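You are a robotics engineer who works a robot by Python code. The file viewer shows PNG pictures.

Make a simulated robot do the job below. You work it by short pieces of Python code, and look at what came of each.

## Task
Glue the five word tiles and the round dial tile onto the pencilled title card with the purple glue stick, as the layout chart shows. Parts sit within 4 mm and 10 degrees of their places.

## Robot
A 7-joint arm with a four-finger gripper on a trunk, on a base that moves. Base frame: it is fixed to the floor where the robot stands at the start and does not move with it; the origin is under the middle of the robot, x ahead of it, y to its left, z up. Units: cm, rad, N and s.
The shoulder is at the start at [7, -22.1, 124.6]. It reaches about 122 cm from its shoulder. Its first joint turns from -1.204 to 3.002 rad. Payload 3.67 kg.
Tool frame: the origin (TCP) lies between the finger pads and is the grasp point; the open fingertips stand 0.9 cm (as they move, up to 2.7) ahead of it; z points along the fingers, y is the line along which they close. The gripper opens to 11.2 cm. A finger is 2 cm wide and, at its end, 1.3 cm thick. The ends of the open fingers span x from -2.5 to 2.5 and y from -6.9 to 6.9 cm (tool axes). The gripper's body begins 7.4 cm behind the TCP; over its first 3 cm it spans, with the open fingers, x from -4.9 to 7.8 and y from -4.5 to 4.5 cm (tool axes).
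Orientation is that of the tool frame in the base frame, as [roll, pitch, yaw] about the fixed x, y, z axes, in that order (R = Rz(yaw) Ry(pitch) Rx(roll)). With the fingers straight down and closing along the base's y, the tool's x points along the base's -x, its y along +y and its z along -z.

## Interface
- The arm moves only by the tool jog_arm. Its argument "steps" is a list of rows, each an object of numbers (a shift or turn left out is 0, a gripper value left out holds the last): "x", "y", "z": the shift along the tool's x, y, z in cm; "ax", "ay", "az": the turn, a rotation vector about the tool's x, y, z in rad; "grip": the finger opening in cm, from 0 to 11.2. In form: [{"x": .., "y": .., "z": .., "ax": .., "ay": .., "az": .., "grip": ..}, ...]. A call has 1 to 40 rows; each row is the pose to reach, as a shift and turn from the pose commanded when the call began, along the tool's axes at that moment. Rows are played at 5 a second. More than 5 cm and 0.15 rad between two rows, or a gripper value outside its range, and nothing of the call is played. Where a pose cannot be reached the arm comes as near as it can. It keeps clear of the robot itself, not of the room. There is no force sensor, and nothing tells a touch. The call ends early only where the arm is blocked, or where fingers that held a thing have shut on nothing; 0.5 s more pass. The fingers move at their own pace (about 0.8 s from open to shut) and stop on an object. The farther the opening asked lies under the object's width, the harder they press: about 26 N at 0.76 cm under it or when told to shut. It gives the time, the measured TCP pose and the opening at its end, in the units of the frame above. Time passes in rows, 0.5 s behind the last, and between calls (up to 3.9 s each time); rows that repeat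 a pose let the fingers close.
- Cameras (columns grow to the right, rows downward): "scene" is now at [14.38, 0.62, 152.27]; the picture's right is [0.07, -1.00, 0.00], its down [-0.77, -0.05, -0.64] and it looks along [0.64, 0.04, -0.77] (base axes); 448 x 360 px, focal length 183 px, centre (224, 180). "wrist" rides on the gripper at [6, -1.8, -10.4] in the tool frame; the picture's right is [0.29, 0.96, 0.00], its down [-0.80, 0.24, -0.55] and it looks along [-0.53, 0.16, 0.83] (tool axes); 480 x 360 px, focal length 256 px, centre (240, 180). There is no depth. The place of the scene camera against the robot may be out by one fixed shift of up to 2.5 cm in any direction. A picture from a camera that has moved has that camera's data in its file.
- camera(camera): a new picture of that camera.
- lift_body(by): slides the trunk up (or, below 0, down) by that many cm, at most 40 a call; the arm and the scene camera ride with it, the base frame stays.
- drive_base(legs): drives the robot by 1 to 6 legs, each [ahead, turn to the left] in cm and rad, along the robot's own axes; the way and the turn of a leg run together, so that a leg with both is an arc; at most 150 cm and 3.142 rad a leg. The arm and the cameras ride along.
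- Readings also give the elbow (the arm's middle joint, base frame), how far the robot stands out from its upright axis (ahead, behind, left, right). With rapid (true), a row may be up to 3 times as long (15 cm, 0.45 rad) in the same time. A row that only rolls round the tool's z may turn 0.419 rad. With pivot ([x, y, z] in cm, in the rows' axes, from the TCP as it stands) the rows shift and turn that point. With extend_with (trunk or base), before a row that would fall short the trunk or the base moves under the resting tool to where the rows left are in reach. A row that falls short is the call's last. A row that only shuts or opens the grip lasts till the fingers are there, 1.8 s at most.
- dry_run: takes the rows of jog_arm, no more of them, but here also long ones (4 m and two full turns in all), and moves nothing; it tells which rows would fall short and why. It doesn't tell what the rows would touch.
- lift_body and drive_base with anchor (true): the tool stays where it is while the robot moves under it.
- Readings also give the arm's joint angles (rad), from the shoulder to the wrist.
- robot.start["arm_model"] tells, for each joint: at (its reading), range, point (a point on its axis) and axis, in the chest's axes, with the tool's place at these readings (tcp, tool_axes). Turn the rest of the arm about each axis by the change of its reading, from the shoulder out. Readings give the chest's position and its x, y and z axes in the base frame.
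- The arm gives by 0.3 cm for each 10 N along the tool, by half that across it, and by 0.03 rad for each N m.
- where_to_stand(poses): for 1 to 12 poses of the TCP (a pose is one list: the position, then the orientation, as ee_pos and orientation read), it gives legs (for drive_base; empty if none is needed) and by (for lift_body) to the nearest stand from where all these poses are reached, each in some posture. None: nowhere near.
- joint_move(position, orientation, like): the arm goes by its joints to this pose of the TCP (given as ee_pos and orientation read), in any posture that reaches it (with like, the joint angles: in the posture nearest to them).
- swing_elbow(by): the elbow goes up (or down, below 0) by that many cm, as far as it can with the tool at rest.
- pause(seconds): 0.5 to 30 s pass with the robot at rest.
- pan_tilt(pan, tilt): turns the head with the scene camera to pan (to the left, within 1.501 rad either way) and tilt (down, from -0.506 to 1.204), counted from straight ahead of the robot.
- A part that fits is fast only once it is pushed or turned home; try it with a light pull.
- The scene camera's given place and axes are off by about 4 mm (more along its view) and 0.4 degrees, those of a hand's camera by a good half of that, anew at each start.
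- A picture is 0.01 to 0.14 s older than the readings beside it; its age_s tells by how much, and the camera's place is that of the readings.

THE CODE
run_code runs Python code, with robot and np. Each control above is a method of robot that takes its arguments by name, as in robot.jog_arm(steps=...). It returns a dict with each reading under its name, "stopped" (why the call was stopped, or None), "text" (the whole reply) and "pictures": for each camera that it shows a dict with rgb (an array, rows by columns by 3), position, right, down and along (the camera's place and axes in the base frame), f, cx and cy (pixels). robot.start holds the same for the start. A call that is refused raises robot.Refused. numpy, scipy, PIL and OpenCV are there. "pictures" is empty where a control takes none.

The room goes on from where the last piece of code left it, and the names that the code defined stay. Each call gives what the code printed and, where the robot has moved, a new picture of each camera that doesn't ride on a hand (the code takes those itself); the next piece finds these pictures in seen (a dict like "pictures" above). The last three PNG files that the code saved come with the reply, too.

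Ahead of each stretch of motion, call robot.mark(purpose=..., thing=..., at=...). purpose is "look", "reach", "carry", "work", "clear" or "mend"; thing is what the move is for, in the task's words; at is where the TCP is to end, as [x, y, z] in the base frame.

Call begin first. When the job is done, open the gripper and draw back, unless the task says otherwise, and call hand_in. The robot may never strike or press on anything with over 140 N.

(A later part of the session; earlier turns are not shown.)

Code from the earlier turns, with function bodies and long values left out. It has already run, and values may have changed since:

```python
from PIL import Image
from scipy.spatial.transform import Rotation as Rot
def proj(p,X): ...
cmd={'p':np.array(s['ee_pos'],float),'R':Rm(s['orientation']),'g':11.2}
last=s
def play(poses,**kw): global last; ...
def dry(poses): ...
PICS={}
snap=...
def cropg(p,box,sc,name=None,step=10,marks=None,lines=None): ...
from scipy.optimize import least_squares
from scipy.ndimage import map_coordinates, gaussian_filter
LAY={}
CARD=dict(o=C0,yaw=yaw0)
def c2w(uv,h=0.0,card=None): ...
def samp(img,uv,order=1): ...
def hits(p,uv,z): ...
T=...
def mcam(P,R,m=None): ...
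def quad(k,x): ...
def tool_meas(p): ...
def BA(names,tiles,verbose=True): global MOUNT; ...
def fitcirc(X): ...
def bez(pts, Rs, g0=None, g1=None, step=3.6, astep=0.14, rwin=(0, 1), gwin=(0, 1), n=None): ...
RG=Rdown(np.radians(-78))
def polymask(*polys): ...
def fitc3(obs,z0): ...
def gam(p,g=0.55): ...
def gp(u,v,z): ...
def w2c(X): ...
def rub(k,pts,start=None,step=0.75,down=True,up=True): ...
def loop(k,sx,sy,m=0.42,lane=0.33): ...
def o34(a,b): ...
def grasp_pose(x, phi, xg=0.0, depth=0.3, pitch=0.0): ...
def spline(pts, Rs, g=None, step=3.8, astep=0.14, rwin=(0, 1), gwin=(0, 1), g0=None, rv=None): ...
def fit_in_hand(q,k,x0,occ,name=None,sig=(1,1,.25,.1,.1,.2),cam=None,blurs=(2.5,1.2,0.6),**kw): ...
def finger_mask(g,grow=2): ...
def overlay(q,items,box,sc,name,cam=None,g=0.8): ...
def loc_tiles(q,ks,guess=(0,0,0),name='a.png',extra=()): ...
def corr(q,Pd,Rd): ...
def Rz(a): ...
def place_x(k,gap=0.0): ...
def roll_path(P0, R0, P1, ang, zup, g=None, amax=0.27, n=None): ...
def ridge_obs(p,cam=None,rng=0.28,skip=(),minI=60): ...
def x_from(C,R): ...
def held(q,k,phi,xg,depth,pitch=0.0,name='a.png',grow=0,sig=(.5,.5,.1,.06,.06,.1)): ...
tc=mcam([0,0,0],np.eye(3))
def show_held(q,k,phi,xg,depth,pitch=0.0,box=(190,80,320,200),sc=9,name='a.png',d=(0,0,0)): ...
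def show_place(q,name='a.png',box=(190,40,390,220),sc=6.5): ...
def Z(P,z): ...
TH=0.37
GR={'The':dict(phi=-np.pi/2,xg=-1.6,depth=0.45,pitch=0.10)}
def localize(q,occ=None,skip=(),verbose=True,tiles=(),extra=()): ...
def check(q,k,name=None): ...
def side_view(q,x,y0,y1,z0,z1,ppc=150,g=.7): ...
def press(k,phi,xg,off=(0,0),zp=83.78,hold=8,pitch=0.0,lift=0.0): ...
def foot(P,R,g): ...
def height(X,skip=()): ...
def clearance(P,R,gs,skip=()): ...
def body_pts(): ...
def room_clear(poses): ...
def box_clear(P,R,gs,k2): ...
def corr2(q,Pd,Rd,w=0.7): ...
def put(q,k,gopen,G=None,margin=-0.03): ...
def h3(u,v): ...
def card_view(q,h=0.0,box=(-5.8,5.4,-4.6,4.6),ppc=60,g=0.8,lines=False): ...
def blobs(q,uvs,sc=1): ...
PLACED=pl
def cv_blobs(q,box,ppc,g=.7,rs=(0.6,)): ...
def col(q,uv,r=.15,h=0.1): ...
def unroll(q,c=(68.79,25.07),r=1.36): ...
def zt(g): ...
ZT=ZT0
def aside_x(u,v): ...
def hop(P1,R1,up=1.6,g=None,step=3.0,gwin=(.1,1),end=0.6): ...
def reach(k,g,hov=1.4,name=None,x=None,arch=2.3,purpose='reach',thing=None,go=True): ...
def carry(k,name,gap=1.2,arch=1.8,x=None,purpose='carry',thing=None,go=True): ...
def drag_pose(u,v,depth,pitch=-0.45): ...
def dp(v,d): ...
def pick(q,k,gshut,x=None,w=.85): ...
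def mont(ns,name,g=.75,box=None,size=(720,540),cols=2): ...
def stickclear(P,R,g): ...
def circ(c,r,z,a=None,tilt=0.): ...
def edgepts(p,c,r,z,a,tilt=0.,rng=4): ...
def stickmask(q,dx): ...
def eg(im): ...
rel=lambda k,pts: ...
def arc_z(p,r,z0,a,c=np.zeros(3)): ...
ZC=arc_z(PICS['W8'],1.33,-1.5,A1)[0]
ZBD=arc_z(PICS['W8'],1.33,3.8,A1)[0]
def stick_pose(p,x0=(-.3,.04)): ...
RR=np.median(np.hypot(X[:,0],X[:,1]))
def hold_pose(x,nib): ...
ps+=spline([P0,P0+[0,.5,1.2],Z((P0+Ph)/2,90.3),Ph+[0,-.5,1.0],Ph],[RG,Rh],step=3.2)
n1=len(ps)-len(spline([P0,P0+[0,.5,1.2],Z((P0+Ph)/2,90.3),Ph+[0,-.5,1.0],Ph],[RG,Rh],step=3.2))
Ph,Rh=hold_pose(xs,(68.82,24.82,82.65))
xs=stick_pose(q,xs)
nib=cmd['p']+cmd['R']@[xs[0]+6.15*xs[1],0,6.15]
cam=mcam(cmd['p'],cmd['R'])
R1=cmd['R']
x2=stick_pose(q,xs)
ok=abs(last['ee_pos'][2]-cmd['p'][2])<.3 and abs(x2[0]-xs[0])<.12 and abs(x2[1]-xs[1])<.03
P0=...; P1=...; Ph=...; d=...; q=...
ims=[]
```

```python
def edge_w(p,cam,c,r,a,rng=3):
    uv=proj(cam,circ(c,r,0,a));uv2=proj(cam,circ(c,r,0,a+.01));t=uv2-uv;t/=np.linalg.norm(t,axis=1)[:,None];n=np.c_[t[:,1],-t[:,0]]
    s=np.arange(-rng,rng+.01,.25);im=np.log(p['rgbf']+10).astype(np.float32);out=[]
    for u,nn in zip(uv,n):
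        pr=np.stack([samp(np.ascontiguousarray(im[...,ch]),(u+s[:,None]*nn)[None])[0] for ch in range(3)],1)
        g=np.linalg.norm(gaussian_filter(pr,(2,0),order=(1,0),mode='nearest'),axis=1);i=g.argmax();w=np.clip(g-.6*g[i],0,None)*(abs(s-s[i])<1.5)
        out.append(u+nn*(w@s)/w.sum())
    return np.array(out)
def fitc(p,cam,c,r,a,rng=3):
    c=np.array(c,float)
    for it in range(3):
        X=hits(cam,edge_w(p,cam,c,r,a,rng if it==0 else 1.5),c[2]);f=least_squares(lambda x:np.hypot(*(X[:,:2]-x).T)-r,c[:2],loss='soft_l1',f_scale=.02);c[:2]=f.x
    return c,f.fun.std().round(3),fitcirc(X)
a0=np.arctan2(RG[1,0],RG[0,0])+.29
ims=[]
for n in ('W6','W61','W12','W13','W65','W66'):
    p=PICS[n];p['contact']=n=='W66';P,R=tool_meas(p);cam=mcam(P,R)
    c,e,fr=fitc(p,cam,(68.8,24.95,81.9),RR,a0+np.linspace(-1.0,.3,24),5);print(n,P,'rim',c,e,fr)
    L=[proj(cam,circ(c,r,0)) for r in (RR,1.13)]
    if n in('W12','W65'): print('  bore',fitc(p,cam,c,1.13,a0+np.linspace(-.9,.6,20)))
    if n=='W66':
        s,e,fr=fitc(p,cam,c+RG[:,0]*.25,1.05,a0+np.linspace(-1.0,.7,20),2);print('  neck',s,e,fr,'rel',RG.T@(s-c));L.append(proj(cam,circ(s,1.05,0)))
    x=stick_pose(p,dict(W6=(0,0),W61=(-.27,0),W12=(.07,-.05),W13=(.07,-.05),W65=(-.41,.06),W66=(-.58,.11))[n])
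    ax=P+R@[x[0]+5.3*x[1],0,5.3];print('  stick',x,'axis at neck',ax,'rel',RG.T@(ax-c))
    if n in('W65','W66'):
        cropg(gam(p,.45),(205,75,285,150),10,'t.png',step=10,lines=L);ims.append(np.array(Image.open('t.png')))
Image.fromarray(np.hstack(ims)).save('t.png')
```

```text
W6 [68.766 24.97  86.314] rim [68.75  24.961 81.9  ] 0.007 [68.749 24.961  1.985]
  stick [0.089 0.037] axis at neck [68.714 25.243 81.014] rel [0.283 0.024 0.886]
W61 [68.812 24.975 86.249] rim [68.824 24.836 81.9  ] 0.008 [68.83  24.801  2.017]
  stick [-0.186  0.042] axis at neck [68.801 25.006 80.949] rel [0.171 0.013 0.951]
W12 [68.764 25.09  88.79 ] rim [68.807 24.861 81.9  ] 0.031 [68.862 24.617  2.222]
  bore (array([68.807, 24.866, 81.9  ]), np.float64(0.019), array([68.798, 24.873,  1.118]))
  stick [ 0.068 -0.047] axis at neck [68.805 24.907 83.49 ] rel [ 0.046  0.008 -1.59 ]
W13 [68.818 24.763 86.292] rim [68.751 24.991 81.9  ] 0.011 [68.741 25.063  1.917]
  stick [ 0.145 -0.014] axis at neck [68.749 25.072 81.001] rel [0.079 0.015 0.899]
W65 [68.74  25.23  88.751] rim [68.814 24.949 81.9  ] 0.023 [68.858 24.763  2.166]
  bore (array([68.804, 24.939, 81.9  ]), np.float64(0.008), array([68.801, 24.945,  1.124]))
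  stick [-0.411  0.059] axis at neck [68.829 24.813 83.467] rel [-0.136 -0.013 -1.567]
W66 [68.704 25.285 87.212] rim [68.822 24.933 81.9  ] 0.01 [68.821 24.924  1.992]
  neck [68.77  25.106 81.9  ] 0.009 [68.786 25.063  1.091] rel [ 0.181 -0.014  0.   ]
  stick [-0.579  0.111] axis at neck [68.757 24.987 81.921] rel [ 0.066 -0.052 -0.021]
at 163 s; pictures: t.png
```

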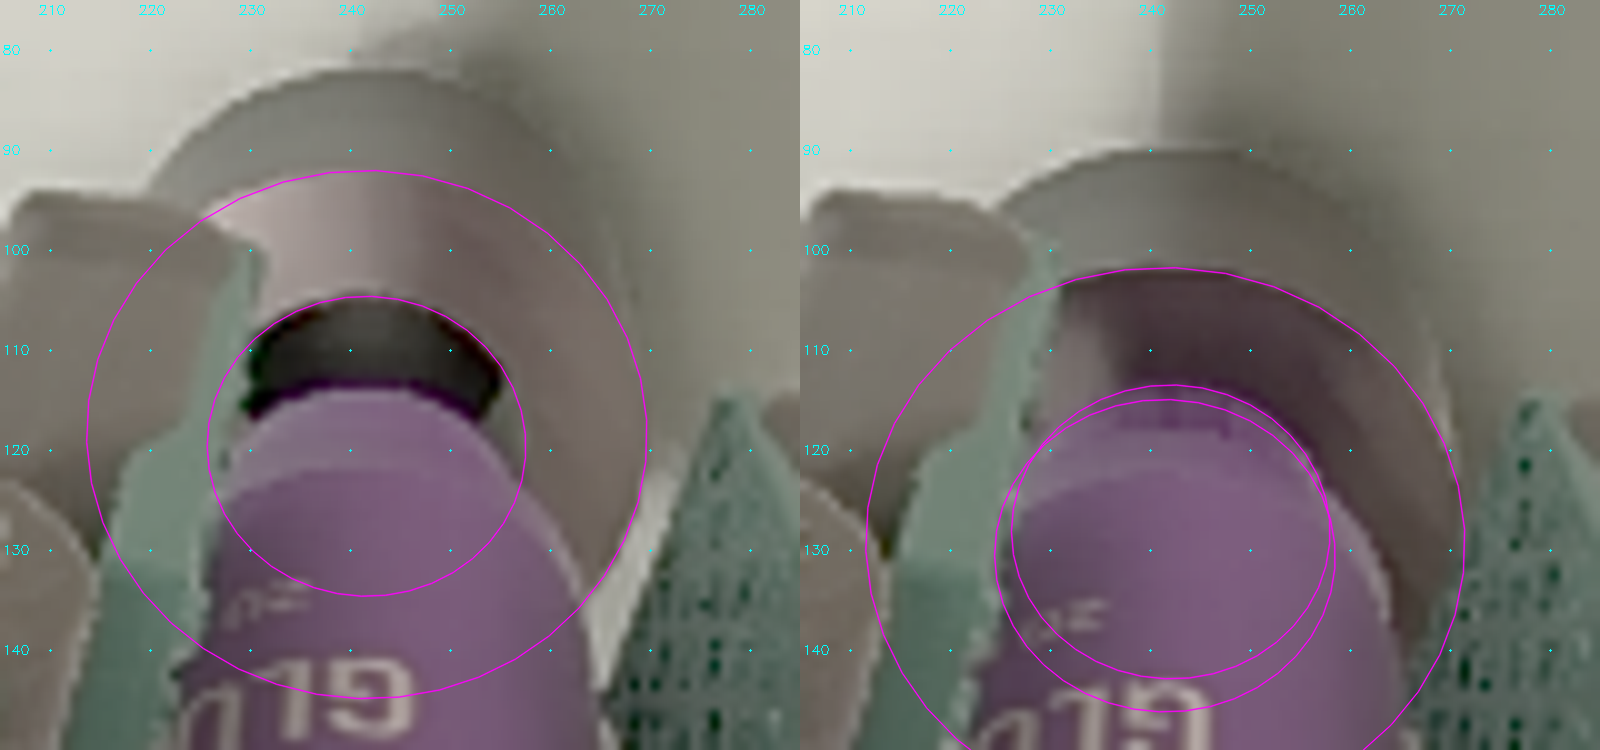

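```python
P0=cmd['p'].copy();R0=cmd['R'];ex=RG[:,0]
robot.mark(purpose='mend',thing='seat the purple glue stick in its holder',at=Z(P0-ex*.05,86.3).tolist())
play([(Z(P0,86.95)-ex*.05,R0,None),(Z(P0,87.12)-ex*.17,R0,None),(Z(P0,87.12)-ex*.3,R0,None),(Z(P0,87.0)-ex*.33,R0,None),(Z(P0,86.72)-ex*.31,R0,None)])
q=snap('W67',scale=0,n=8);q['contact']=True;P,R=tool_meas(q);xs=stick_pose(q,(-.58,.11));print(P-cmd['p'],xs)
if P[2]-cmd['p'][2]<.2:
    nk=np.array([xs[0]+5.3*xs[1],0,5.3]);N=cmd['p']+R0@nk+ex*.06;R1=RG@Rot.from_rotvec([0,-xs[1],0]).as_matrix();Rh=Rot.from_matrix([R0,R1]).mean().as_matrix()
    play([(Z(N,81.25)-Rh@nk,Rh,None),(Z(N,81.0)-R1@nk,R1,None)])
    q=snap('W68',scale=0,n=8);q['contact']=True;P,R=tool_meas(q);print(P-cmd['p'])
cropg(gam(q,.5),(190,70,295,260),6,'t.png',step=20)
```

```text
t 165.0 pos [68.65, 25.06, 86.78] ori [-3.14, 0.061, 1.785] grip 2.61 stopped None
 joints [1.962, -0.258, 0.731, 1.447, -0.915, -0.845, 2.621] elbow [53.85, -6.49, 141.19] chest [0.1, -0.03, 124.49]
 meas-cmd [-0.119  0.001  0.06 ] [-0.     0.002  0.005]
[-0.025  0.01  -0.014] [-0.583  0.127]
t 165.9 pos [68.68, 25.39, 86.21] ori [3.14, 0.126, 1.785] grip 2.61 stopped None
 joints [1.963, -0.305, 0.709, 1.417, -0.911, -0.885, 2.637] elbow [53.37, -4.54, 140.68] chest [0.11, -0.04, 124.49]
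 meas-cmd [-0.005 -0.067 -0.059] [ 0.001 -0.001  0.005]
[-0.019 -0.014 -0.018]
at 166 s; pictures: scene, t.png
```

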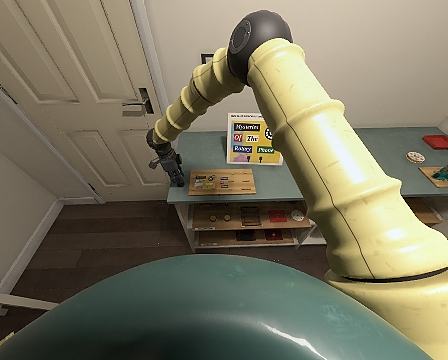

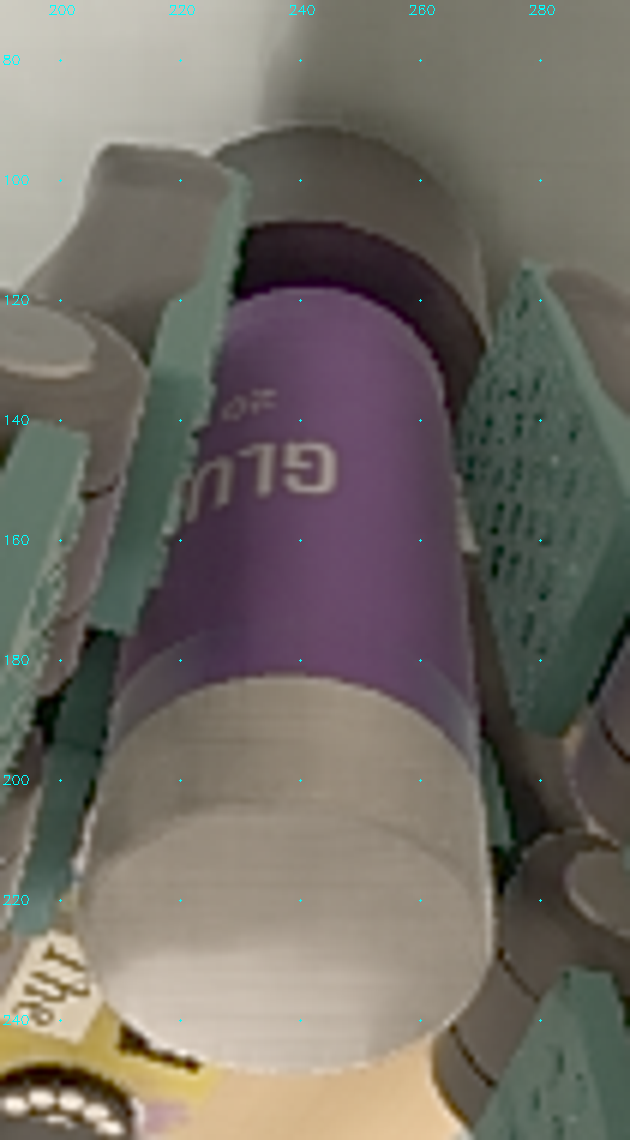

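```python
Pg,Rg=grasp_pose(T['Of'],**GR['Of']);Ph=Pg-Rg[:,2]*1.3;P0=cmd['p'].copy();R0=cmd['R']
up=[(P0,R0,4.5),(P0+[0,0,1.5],R0,None),(P0+[0,0,4.4],R0,None),(P0+[0,0,7.2],R0,None)]
P1=up[-1][0]
sp=spline([P1,P1+[0,-1.5,.6],[69.3,17,93.6],[69.8,8,89.3],Ph-Rg[:,2]*1.0+[0,.3,0],Ph],[R0,Rg],g=2.7,g0=4.5,gwin=(.4,1),rwin=(.03,.95),astep=.14,step=4.0)
sc=[float(stickclear(P,R,4.5)) for P,R,_ in sp]
print(len(sp),room_clear(sp),sc,[min(clearance(P,R,(2.7,)).values()) for P,R,_ in sp],clearance(Pg,Rg,(2.7,1.7),('Of',)))
d=dry(up+sp);assert 'every row' in d['text'] and min(sc)>.8
robot.mark(purpose='clear',thing='purple glue stick',at=P1.tolist());play(up);snap('W69',scale=2,n=4)
robot.mark(purpose='reach',thing='word tile Of',at=Pg.tolist());play(sp)
q=snap('W70',scale=2.8,n=12);localize(q,tiles=('The','Mysteries'));loc_tiles(q,('Of','Phone'),name=None)
```

```text
13 {'chart': 14.9, 'stick': 6.5, 'board': 5.7} [1.7, 1.7, 2.7, 3.6, 4.4, 5.3, 6.3, 7.5, 8.8, 10.4, 12.2, 14.9, 15.7] [9.88, 9.67, 9.33, 9.12, 8.82, 8.37, 7.8, 7.12, 6.35, 5.5, 4.45, 2.74, 1.19] {'bracket': 1.32, 'Rotary': 0.81, 'board': -0.01}
every row is in reach
t 167.4 pos [68.58, 25.59, 93.45] ori [3.138, 0.123, 1.784] grip 4.45 stopped None
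 joints [2.049, -0.262, 0.78, 1.452, -0.885, -0.958, 2.621] elbow [52.27, -6.46, 144.98] chest [-0.04, 0.06, 124.73]
 meas-cmd [-0.105  0.133 -0.019] [ 0.004 -0.003  0.004]
t 170.5 pos [70.05, 4.53, 85.97] ori [3.14, 0.402, -3.07] grip 2.68 stopped None
 joints [2.115, -0.056, 0.497, 1.93, -1.963, -0.494, 2.075] elbow [52.79, -17.68, 148.72] chest [-0.03, 0.05, 124.73]
 meas-cmd [-0.082  0.084  0.134] [ 0.002 -0.002 -0.002]
n 66 true [70.15   4.44  85.757] true-cmd [ 0.019 -0.006 -0.078] [-0.     0.001 -0.004] sd [0.041 0.028 0.063] med 0.34
Of C [69.943  4.43  81.291] tilt [-0.6  0.1] yaw 4.4 th 0.369 rms 4.95 sd [0.079 0.023 0.098] [1.3 1.2 0.9] bottom z [80.91 80.93 80.93 80.91]
Phone C [67.711  3.099 81.242] tilt [ 0.2 -0.4] yaw 3.8 th 0.36 rms 8.87 sd [0.014 0.003 0.022] [0.6 0.7 0.4] bottom z [80.89 80.88 80.87 80.88]
true-cmd [-0.042 -0.019 -0.029] [ 0.001  0.001 -0.002] sd [0.035 0.021 0.046] rms 0.27
at 170 s; pictures: scene, W69.png, W70.png
```

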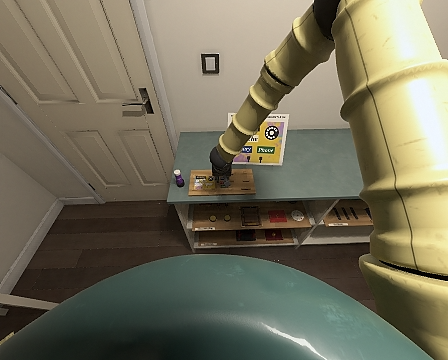

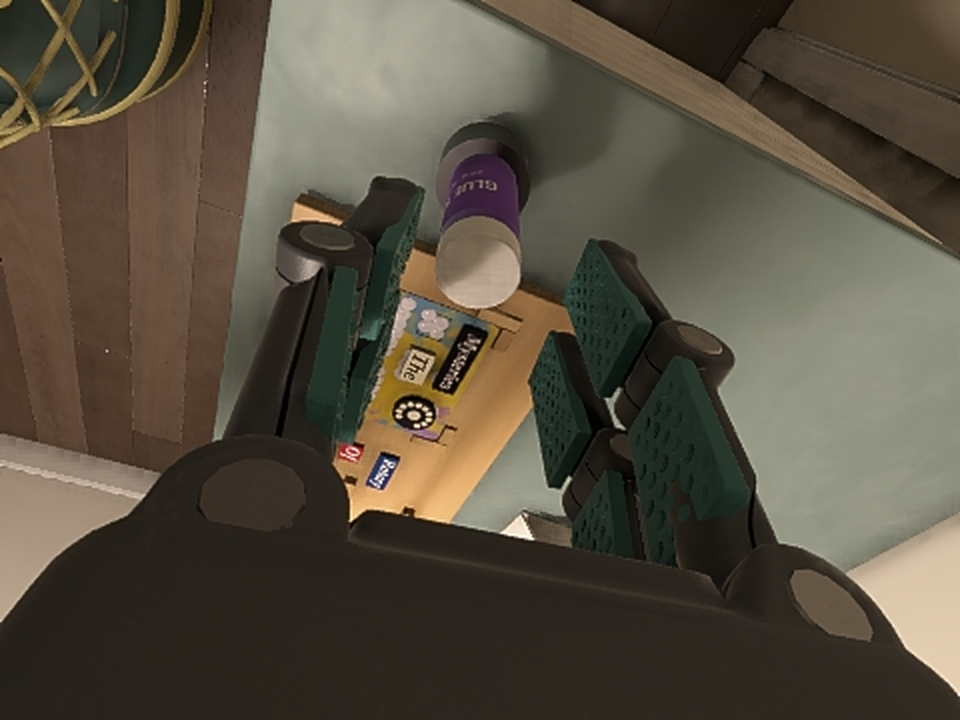

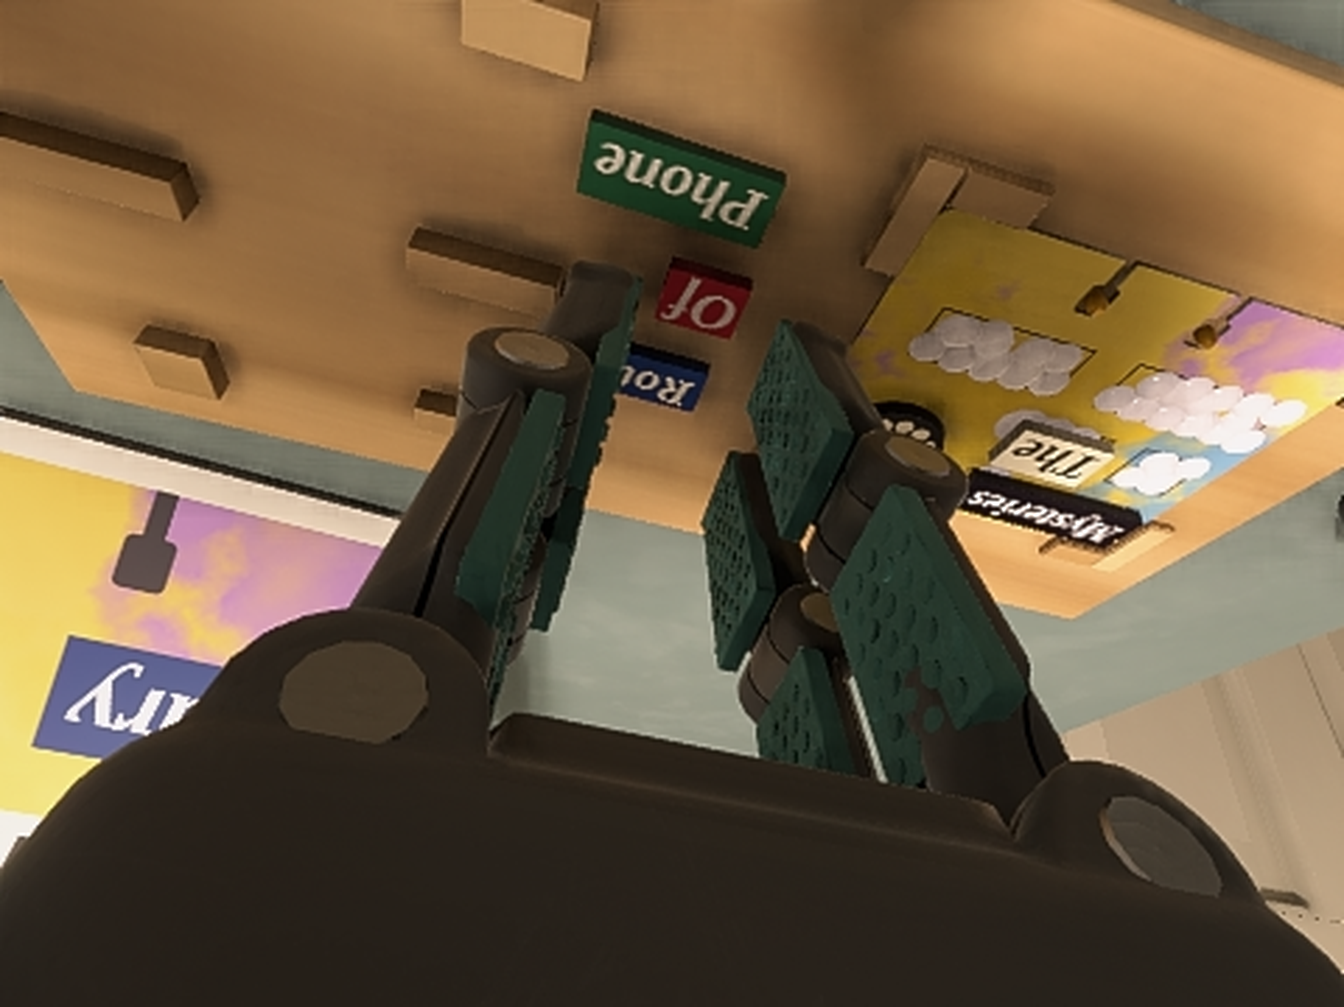

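```python
GR['Of']['depth']=0.15
pick(q,'Of',1.25);CUR='Of'
assert 1.55<last['grip_width']<1.9
q=carry('Of','W71',gap=1.0,arch=1.4)
localize(q,tiles=('Dial',));P,R=q['tool']
Pg,Rg=grasp_pose(np.zeros(6),**GR['Of']);c=P+R@(Rg.T@(-Pg));x0=np.r_[c,0,0,CARD['yaw']]
x=fit_in_hand(q,'Of',x0,finger_mask(q['g'],0),'b.png',sig=(.3,.3,.04,.2,.2,.2),cam=q['cam']);print('in hand vs plan',x[:3]-c,w2c(x[:3]))
show_place(q,'a.png',box=(120,0,340,180),sc=6)
```

```text
t 172.1 pos [70.75, 4.53, 84.65] ori [3.139, 0.402, -3.068] grip 1.74 stopped None
 joints [2.089, -0.059, 0.492, 1.908, -1.974, -0.494, 2.075] elbow [53.6, -17.38, 147.26] chest [-0.02, 0.02, 124.72]
 meas-cmd [ 0.078  0.03  -0.003] [ 0.004 -0.001 -0.001]
7 {'chart': 14.2, 'stick': 2.9, 'board': 5.2} [0.71, 1.91, 2.27, 2.24, 2.07, 1.53, 0.62]
every row is in reach
t 174.0 pos [70.99, 16.87, 85.87] ori [3.138, 0.401, -3.071] grip 1.74 stopped None
 joints [2.051, -0.185, 0.627, 1.749, -1.71, -0.586, 1.906] elbow [53.51, -10.19, 145.29] chest [-0.04, -0.02, 124.62]
 meas-cmd [-0.058  0.02   0.156] [ 0.003 -0.001 -0.003]
n 52 true [71.176 16.897 85.63 ] true-cmd [ 0.128  0.047 -0.083] [ 0.001  0.001 -0.008] sd [0.03  0.018 0.04 ] med 0.5
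Of C [70.573 16.879 82.277] tilt [-1.5 -1. ] yaw 3.8 th 0.37 rms 7.79 sd [0.035 0.014 0.039] [2.4 1.6 1.8] bottom z [81.89 81.94 81.92 81.87]
in hand vs plan [0.09  0.024 0.001] [-3.878  0.938  1.289]
at 174 s; pictures: scene, W71.png, b.png, a.png
```

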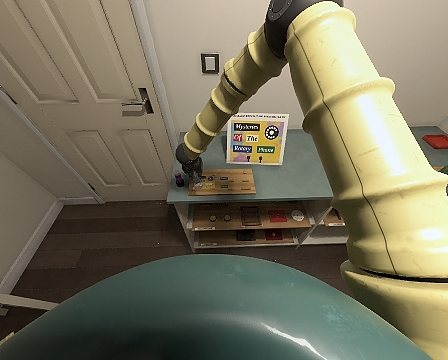

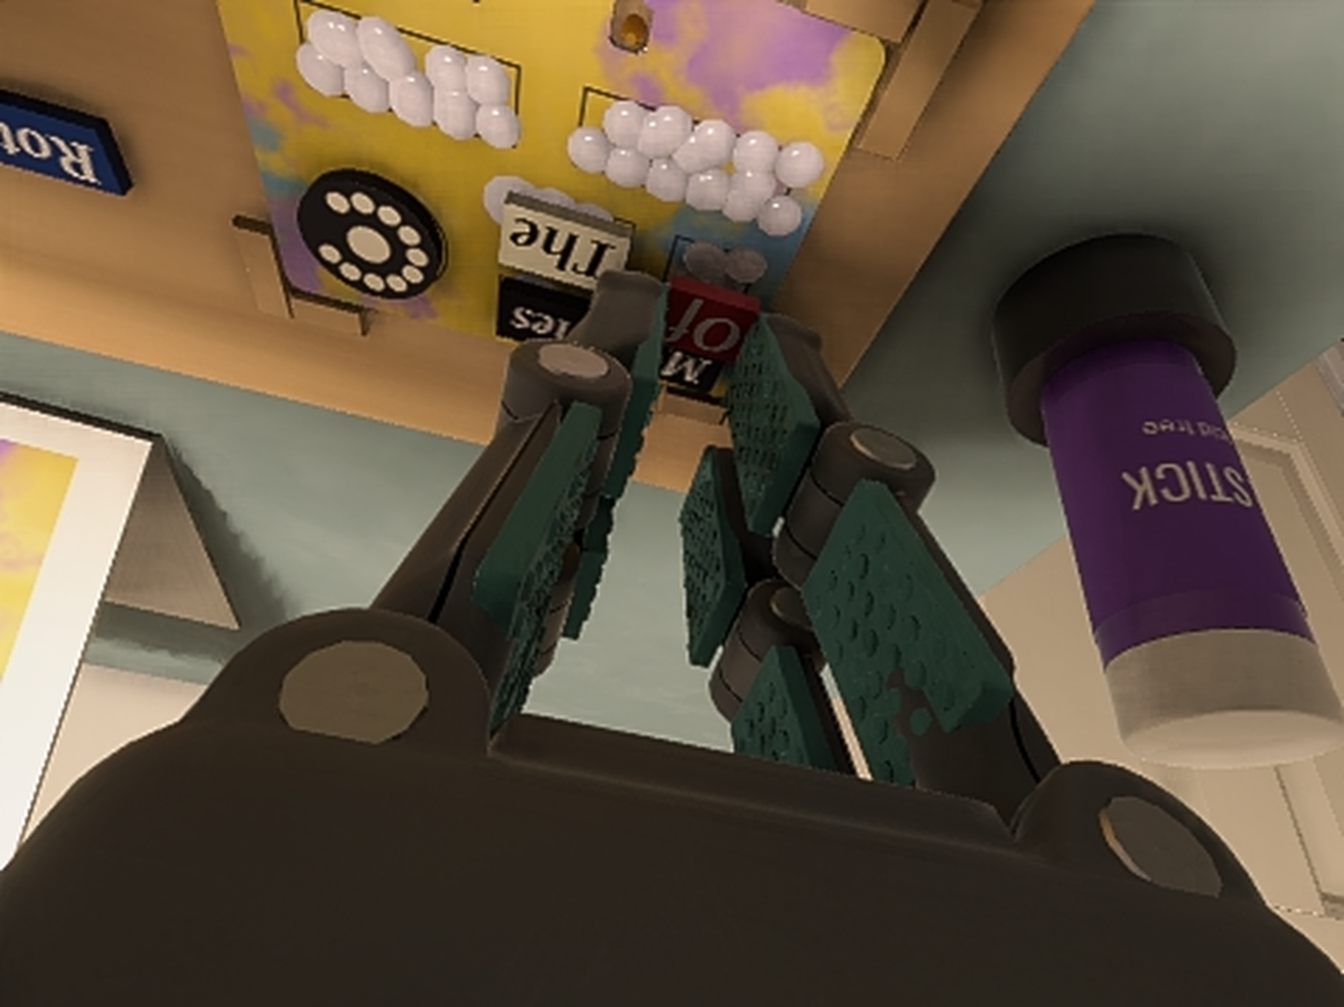

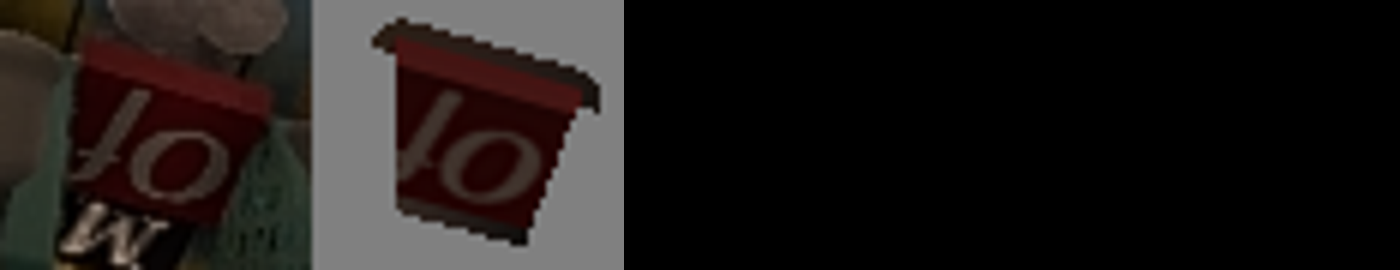

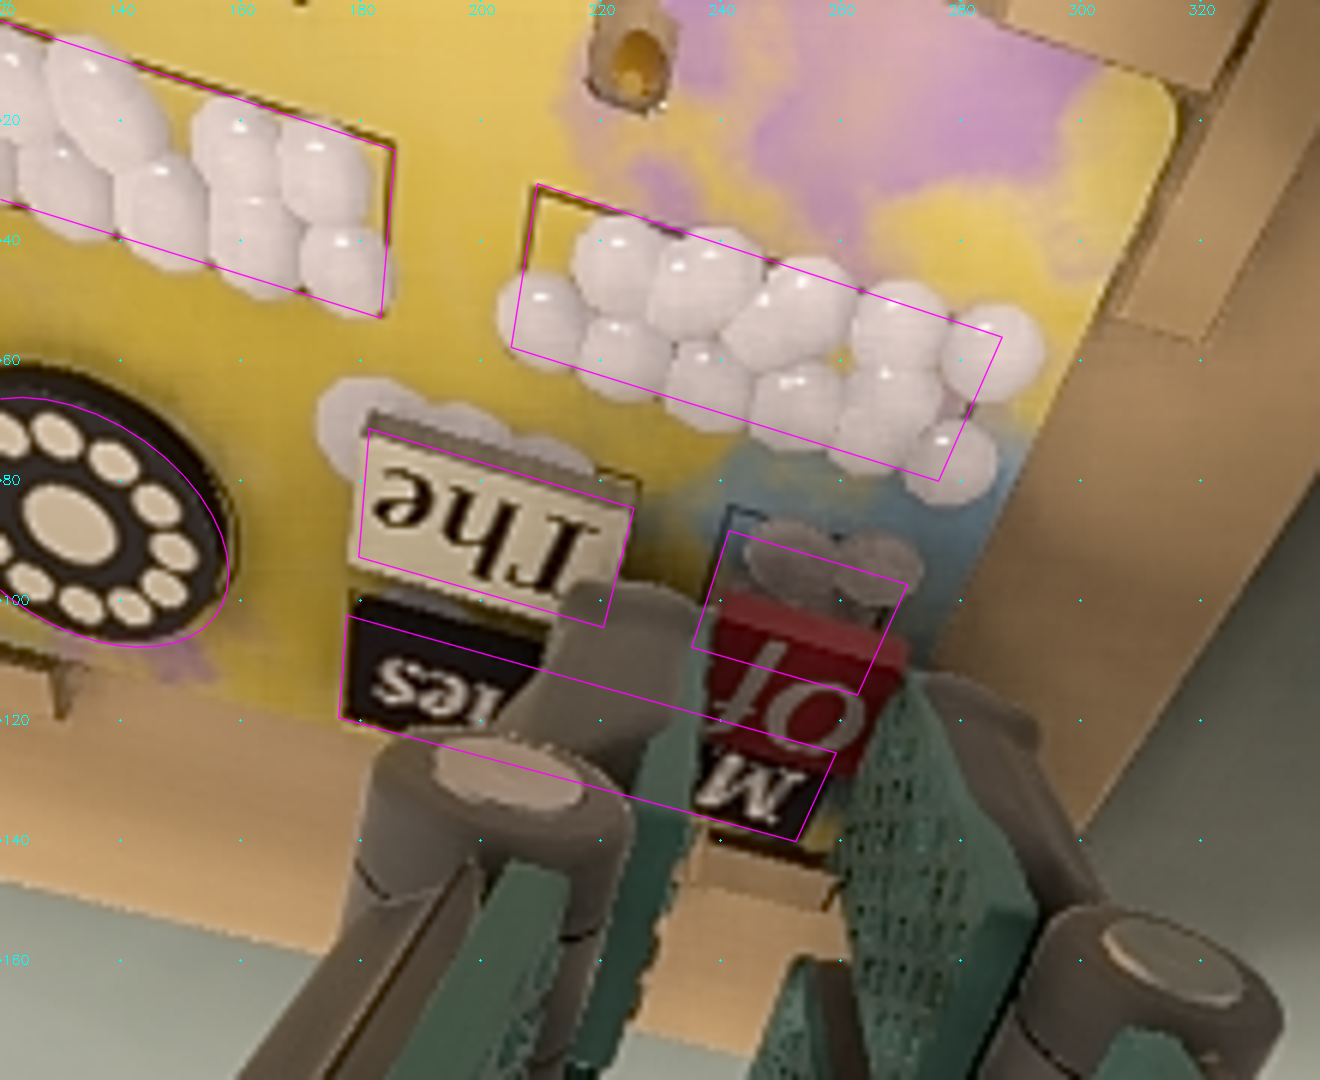

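```python
def put2(q,k,x,gap,gopen,w=.9):
    tg=place_x(k,gap);d=tg[:3]-x[:3];d[:2]*=w;dy=(tg[5]-x[5])*.6
    Rzz=Rot.from_euler('z',dy).as_matrix();c=cmd['p']+(x[:3]-q['tool'][0]);Pp=c+d+Rzz@(cmd['p']-c);Rp=Rzz@cmd['R']
    play([(cmd['p']+(Pp-cmd['p'])*[1,1,.45],Rp,None),(Pp+[0,0,.08],Rp,None),(Pp,Rp,None),(Pp,Rp,gopen)])
def press2(k,xg=-1.55,pitch=0.0,sink=.36,hold=8):
    Pp,Rp=grasp_pose(PLACED[k],-np.pi/2,xg,0.0,pitch);Pp=Pp-[0,0,ZT-2.75+sink];P0=cmd['p'].copy();R0=cmd['R']
    rv=Rot.from_matrix(R0.T@Rp).as_rotvec();n=max(2,int(np.ceil(np.linalg.norm(rv)/.142)));top=CARD['o'][2]+TH
    zfor=lambda R,h:top+h-min((R@[sx*2.5,0,ZT])[2] for sx in (1,-1))
    ps=[(Z(P0,zfor(R0,.55)),R0,None)]
    for i in range(1,n+1):
        R=R0@Rot.from_rotvec(rv*i/n).as_matrix();ps.append((Z(P0+(Pp-P0)*i/n,zfor(R,.85 if i<n else .6)),R,0.2 if i>1 or n>2 else None))
    ps+=[(Pp+[0,0,sink+.45],Rp,0.2),(Pp+[0,0,sink+.1],Rp,None)]+[(Pp,Rp,None)]*hold
    print(room_clear(ps));assert room_clear(ps)['stick']>1
    robot.mark(purpose='work',thing='press the word tile %s on'%k,at=Pp.tolist());play(ps)
def okplace(k,x): return np.linalg.norm(w2c(x[:3])[:2]-LAY[k][:2])<.25 and abs(np.degrees(x[5]-CARD['yaw']))<5.5
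put2(q,'Of',x,.3,2.3)
q=snap('W72',scale=0,n=10);localize(q,tiles=('Dial',));x=check(q,'Of');show_place(q,'a.png',box=(170,20,320,150),sc=7)
if okplace('Of',x):
    PLACED['Of']=np.r_[x[:2],CARD['o'][2]+TH,0,0,x[5]];CUR=None
    press2('Of');snap('W73',scale=2,n=6)
    q=reach('Rotary',4.8,1.2,'W74',arch=1.8)
    localize(q,tiles=('The','Mysteries','Dial'));q['card_tool']=q['tool'];loc_tiles(q,('Rotary',),name=None)
```

```text
t 175.0 pos [70.87, 16.75, 85.12] ori [3.139, 0.402, -3.061] grip 2.24 stopped None
 joints [2.042, -0.19, 0.618, 1.749, -1.731, -0.579, 1.922] elbow [53.54, -10.27, 144.76] chest [-0.04, -0.0, 124.62]
 meas-cmd [ 0.013 -0.031  0.025] [ 0.003 -0.002  0.001]
n 60 true [70.926 16.855 84.949] true-cmd [ 0.069  0.074 -0.146] [ 0.     0.001 -0.006] sd [0.028 0.015 0.037] med 0.37
Of off (u,v) cm [-0.07 -0.14] turn deg -0.3
{'chart': 16.8, 'stick': 3.0, 'board': 4.8}
t 177.9 pos [68.67, 16.83, 84.21] ori [3.137, 0.005, -3.068] grip 0.02 stopped None
 joints [1.887, -0.042, 0.787, 1.597, -1.159, -0.808, 1.267] elbow [57.25, -17.49, 138.53] chest [-0.18, -0.1, 124.5]
 meas-cmd [0.    0.085 0.461] [ 0.005 -0.005  0.004]
7 {'chart': 10.5, 'stick': 3.0, 'board': 4.8} [0.33, 1.7, 2.37, 2.45, 2.25, 1.38, 0.84] {'rest': 0.25, 'board': 0.0}
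every row is in reach
t 179.8 pos [73.6, 3.65, 85.61] ori [3.139, 0.25, -3.066] grip 4.74 stopped None
 joints [2.037, 0.059, 0.578, 1.789, -1.511, -0.555, 1.508] elbow [54.75, -23.32, 144.95] chest [-0.07, 0.06, 124.49]
 meas-cmd [0.105 0.088 0.031] [0.003 0.    0.002]
n 48 true [73.625  3.536 85.358] true-cmd [ 0.13  -0.026 -0.221] [ 0.003  0.005 -0.004] sd [0.036 0.028 0.066] med 0.39
Rotary C [72.591  3.493 81.274] tilt [ 0.4 -0.6] yaw 4.5 th 0.343 rms 11.41 sd [0.017 0.005 0.03 ] [0.6 0.7 0.4] bottom z [80.95 80.93 80.91 80.93]
true-cmd [ 0.024 -0.033 -0.08 ] [0.002 0.001 0.   ] sd [0.045 0.026 0.07 ] rms 0.18
at 180 s; pictures: scene, a.png, W73.png, W74.png
```

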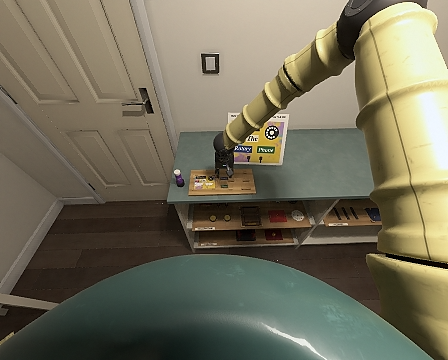

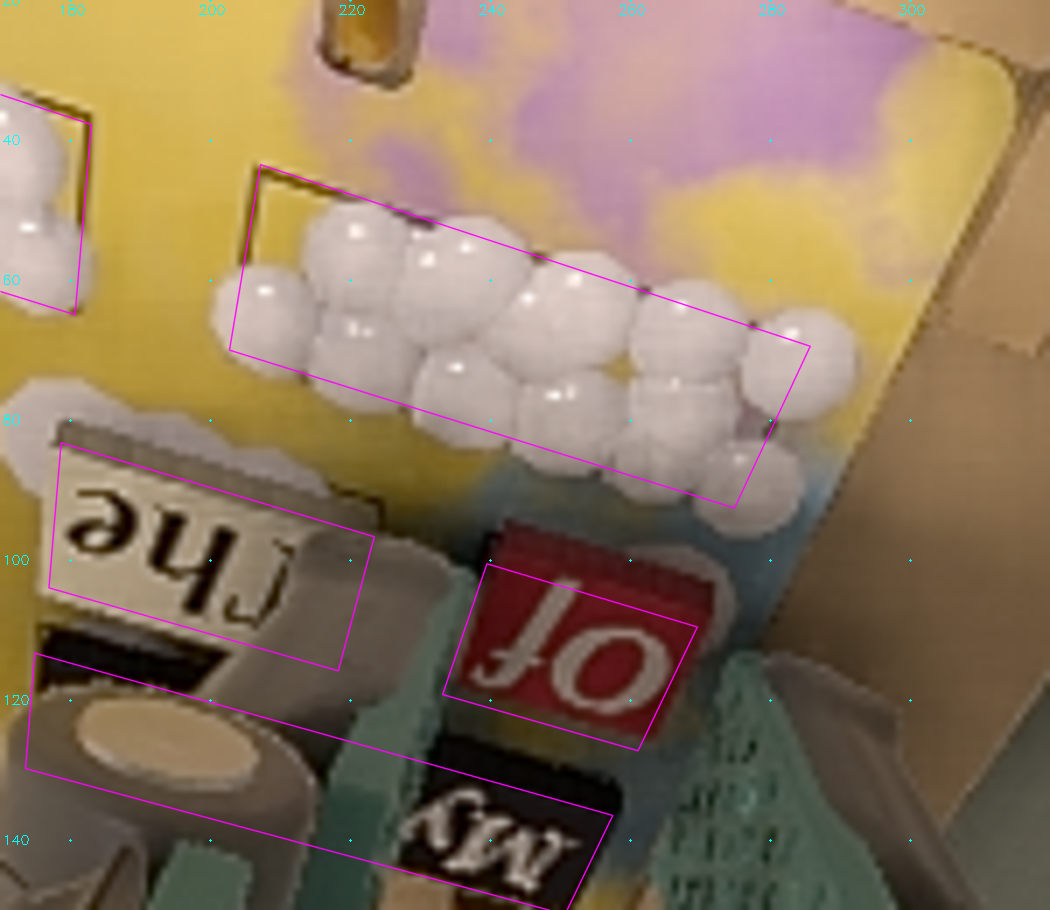

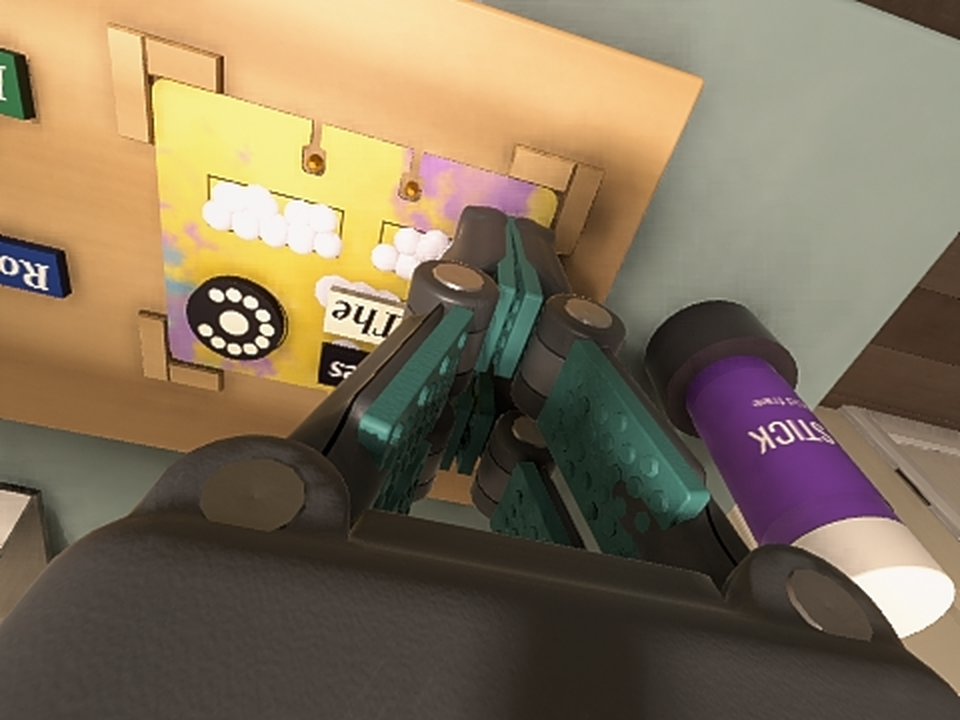

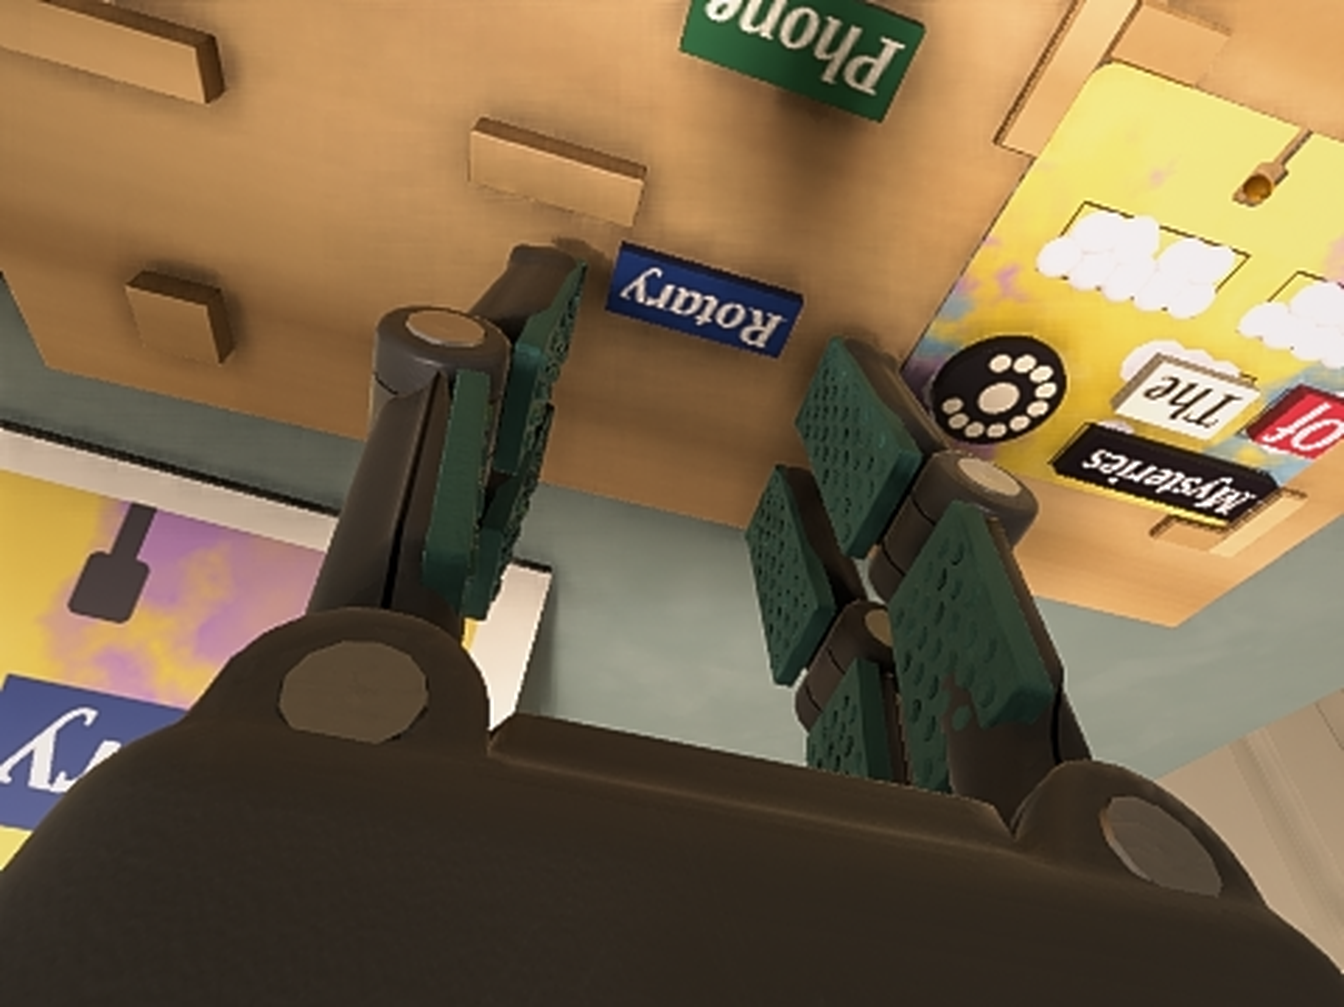

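```python
GR['Rotary']['depth']=0.2
pick(q,'Rotary',3.35);CUR='Rotary'
assert 3.65<last['grip_width']<4.0
xh=place_x('Rotary');xh[:3]=c2w(LAY['Rotary'][:2]+[0,-.8],TH)
q=carry('Rotary','W75',gap=.9,arch=1.4,x=xh)
def inhand(q,k,tiles):
    localize(q,tiles=tiles);P,R=q['tool']
    Pg,Rg=grasp_pose(np.zeros(6),**GR[k]);c=P+R@(Rg.T@(-Pg));x0=np.r_[c,0,0,CARD['yaw']]
    x=fit_in_hand(q,k,x0,finger_mask(q['g'],0),None,sig=(.3,.3,.04,.2,.2,.2),cam=q['cam']);print('in hand vs plan',x[:3]-c,w2c(x[:3]));return x
x=inhand(q,'Rotary',('Dial','Mysteries'))
ims=[card_view(PICS[n],0,(-5.8,-1.5,-1.5,2.5),170,.5) for n in ('W72','W75')];Image.fromarray(np.hstack(ims)).save('b.png')
show_place(q,'a.png',box=(120,20,340,200),sc=6)
```

```text
t 181.3 pos [73.73, 3.54, 84.56] ori [3.141, 0.25, -3.066] grip 3.8 stopped None
 joints [2.021, 0.052, 0.569, 1.775, -1.517, -0.546, 1.51] elbow [55.1, -23.0, 144.5] chest [-0.04, 0.05, 124.49]
 meas-cmd [-0.041 -0.072  0.056] [0.002 0.001 0.001]
7 {'chart': 10.9, 'stick': 3.8, 'board': 5.5} [0.78, 1.97, 2.01, 2.19, 2.22, 1.84, 0.76]
every row is in reach
t 183.1 pos [68.62, 15.64, 85.43] ori [3.141, 0.25, -3.066] grip 3.8 stopped None
 joints [2.025, -0.12, 0.67, 1.754, -1.48, -0.613, 1.656] elbow [54.71, -13.64, 144.58] chest [0.05, 0.1, 124.65]
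 meas-cmd [-0.04   0.071  0.009] [0.001 0.    0.001]
n 25 true [68.55  15.691 85.32 ] true-cmd [-0.11   0.122 -0.101] [ 0.001  0.001 -0.002] sd [0.032 0.029 0.049] med 0.38
Rotary C [67.344 15.637 82.11 ] tilt [-1.   1.2] yaw 3.5 th 0.366 rms 19.24 sd [0.018 0.006 0.029] [0.7 0.8 0.5] bottom z [81.7  81.76 81.79 81.73]
in hand vs plan [-0.002  0.032 -0.049] [-2.88  -2.374  1.121]
at 183 s; pictures: scene, W75.png, b.png, a.png
```

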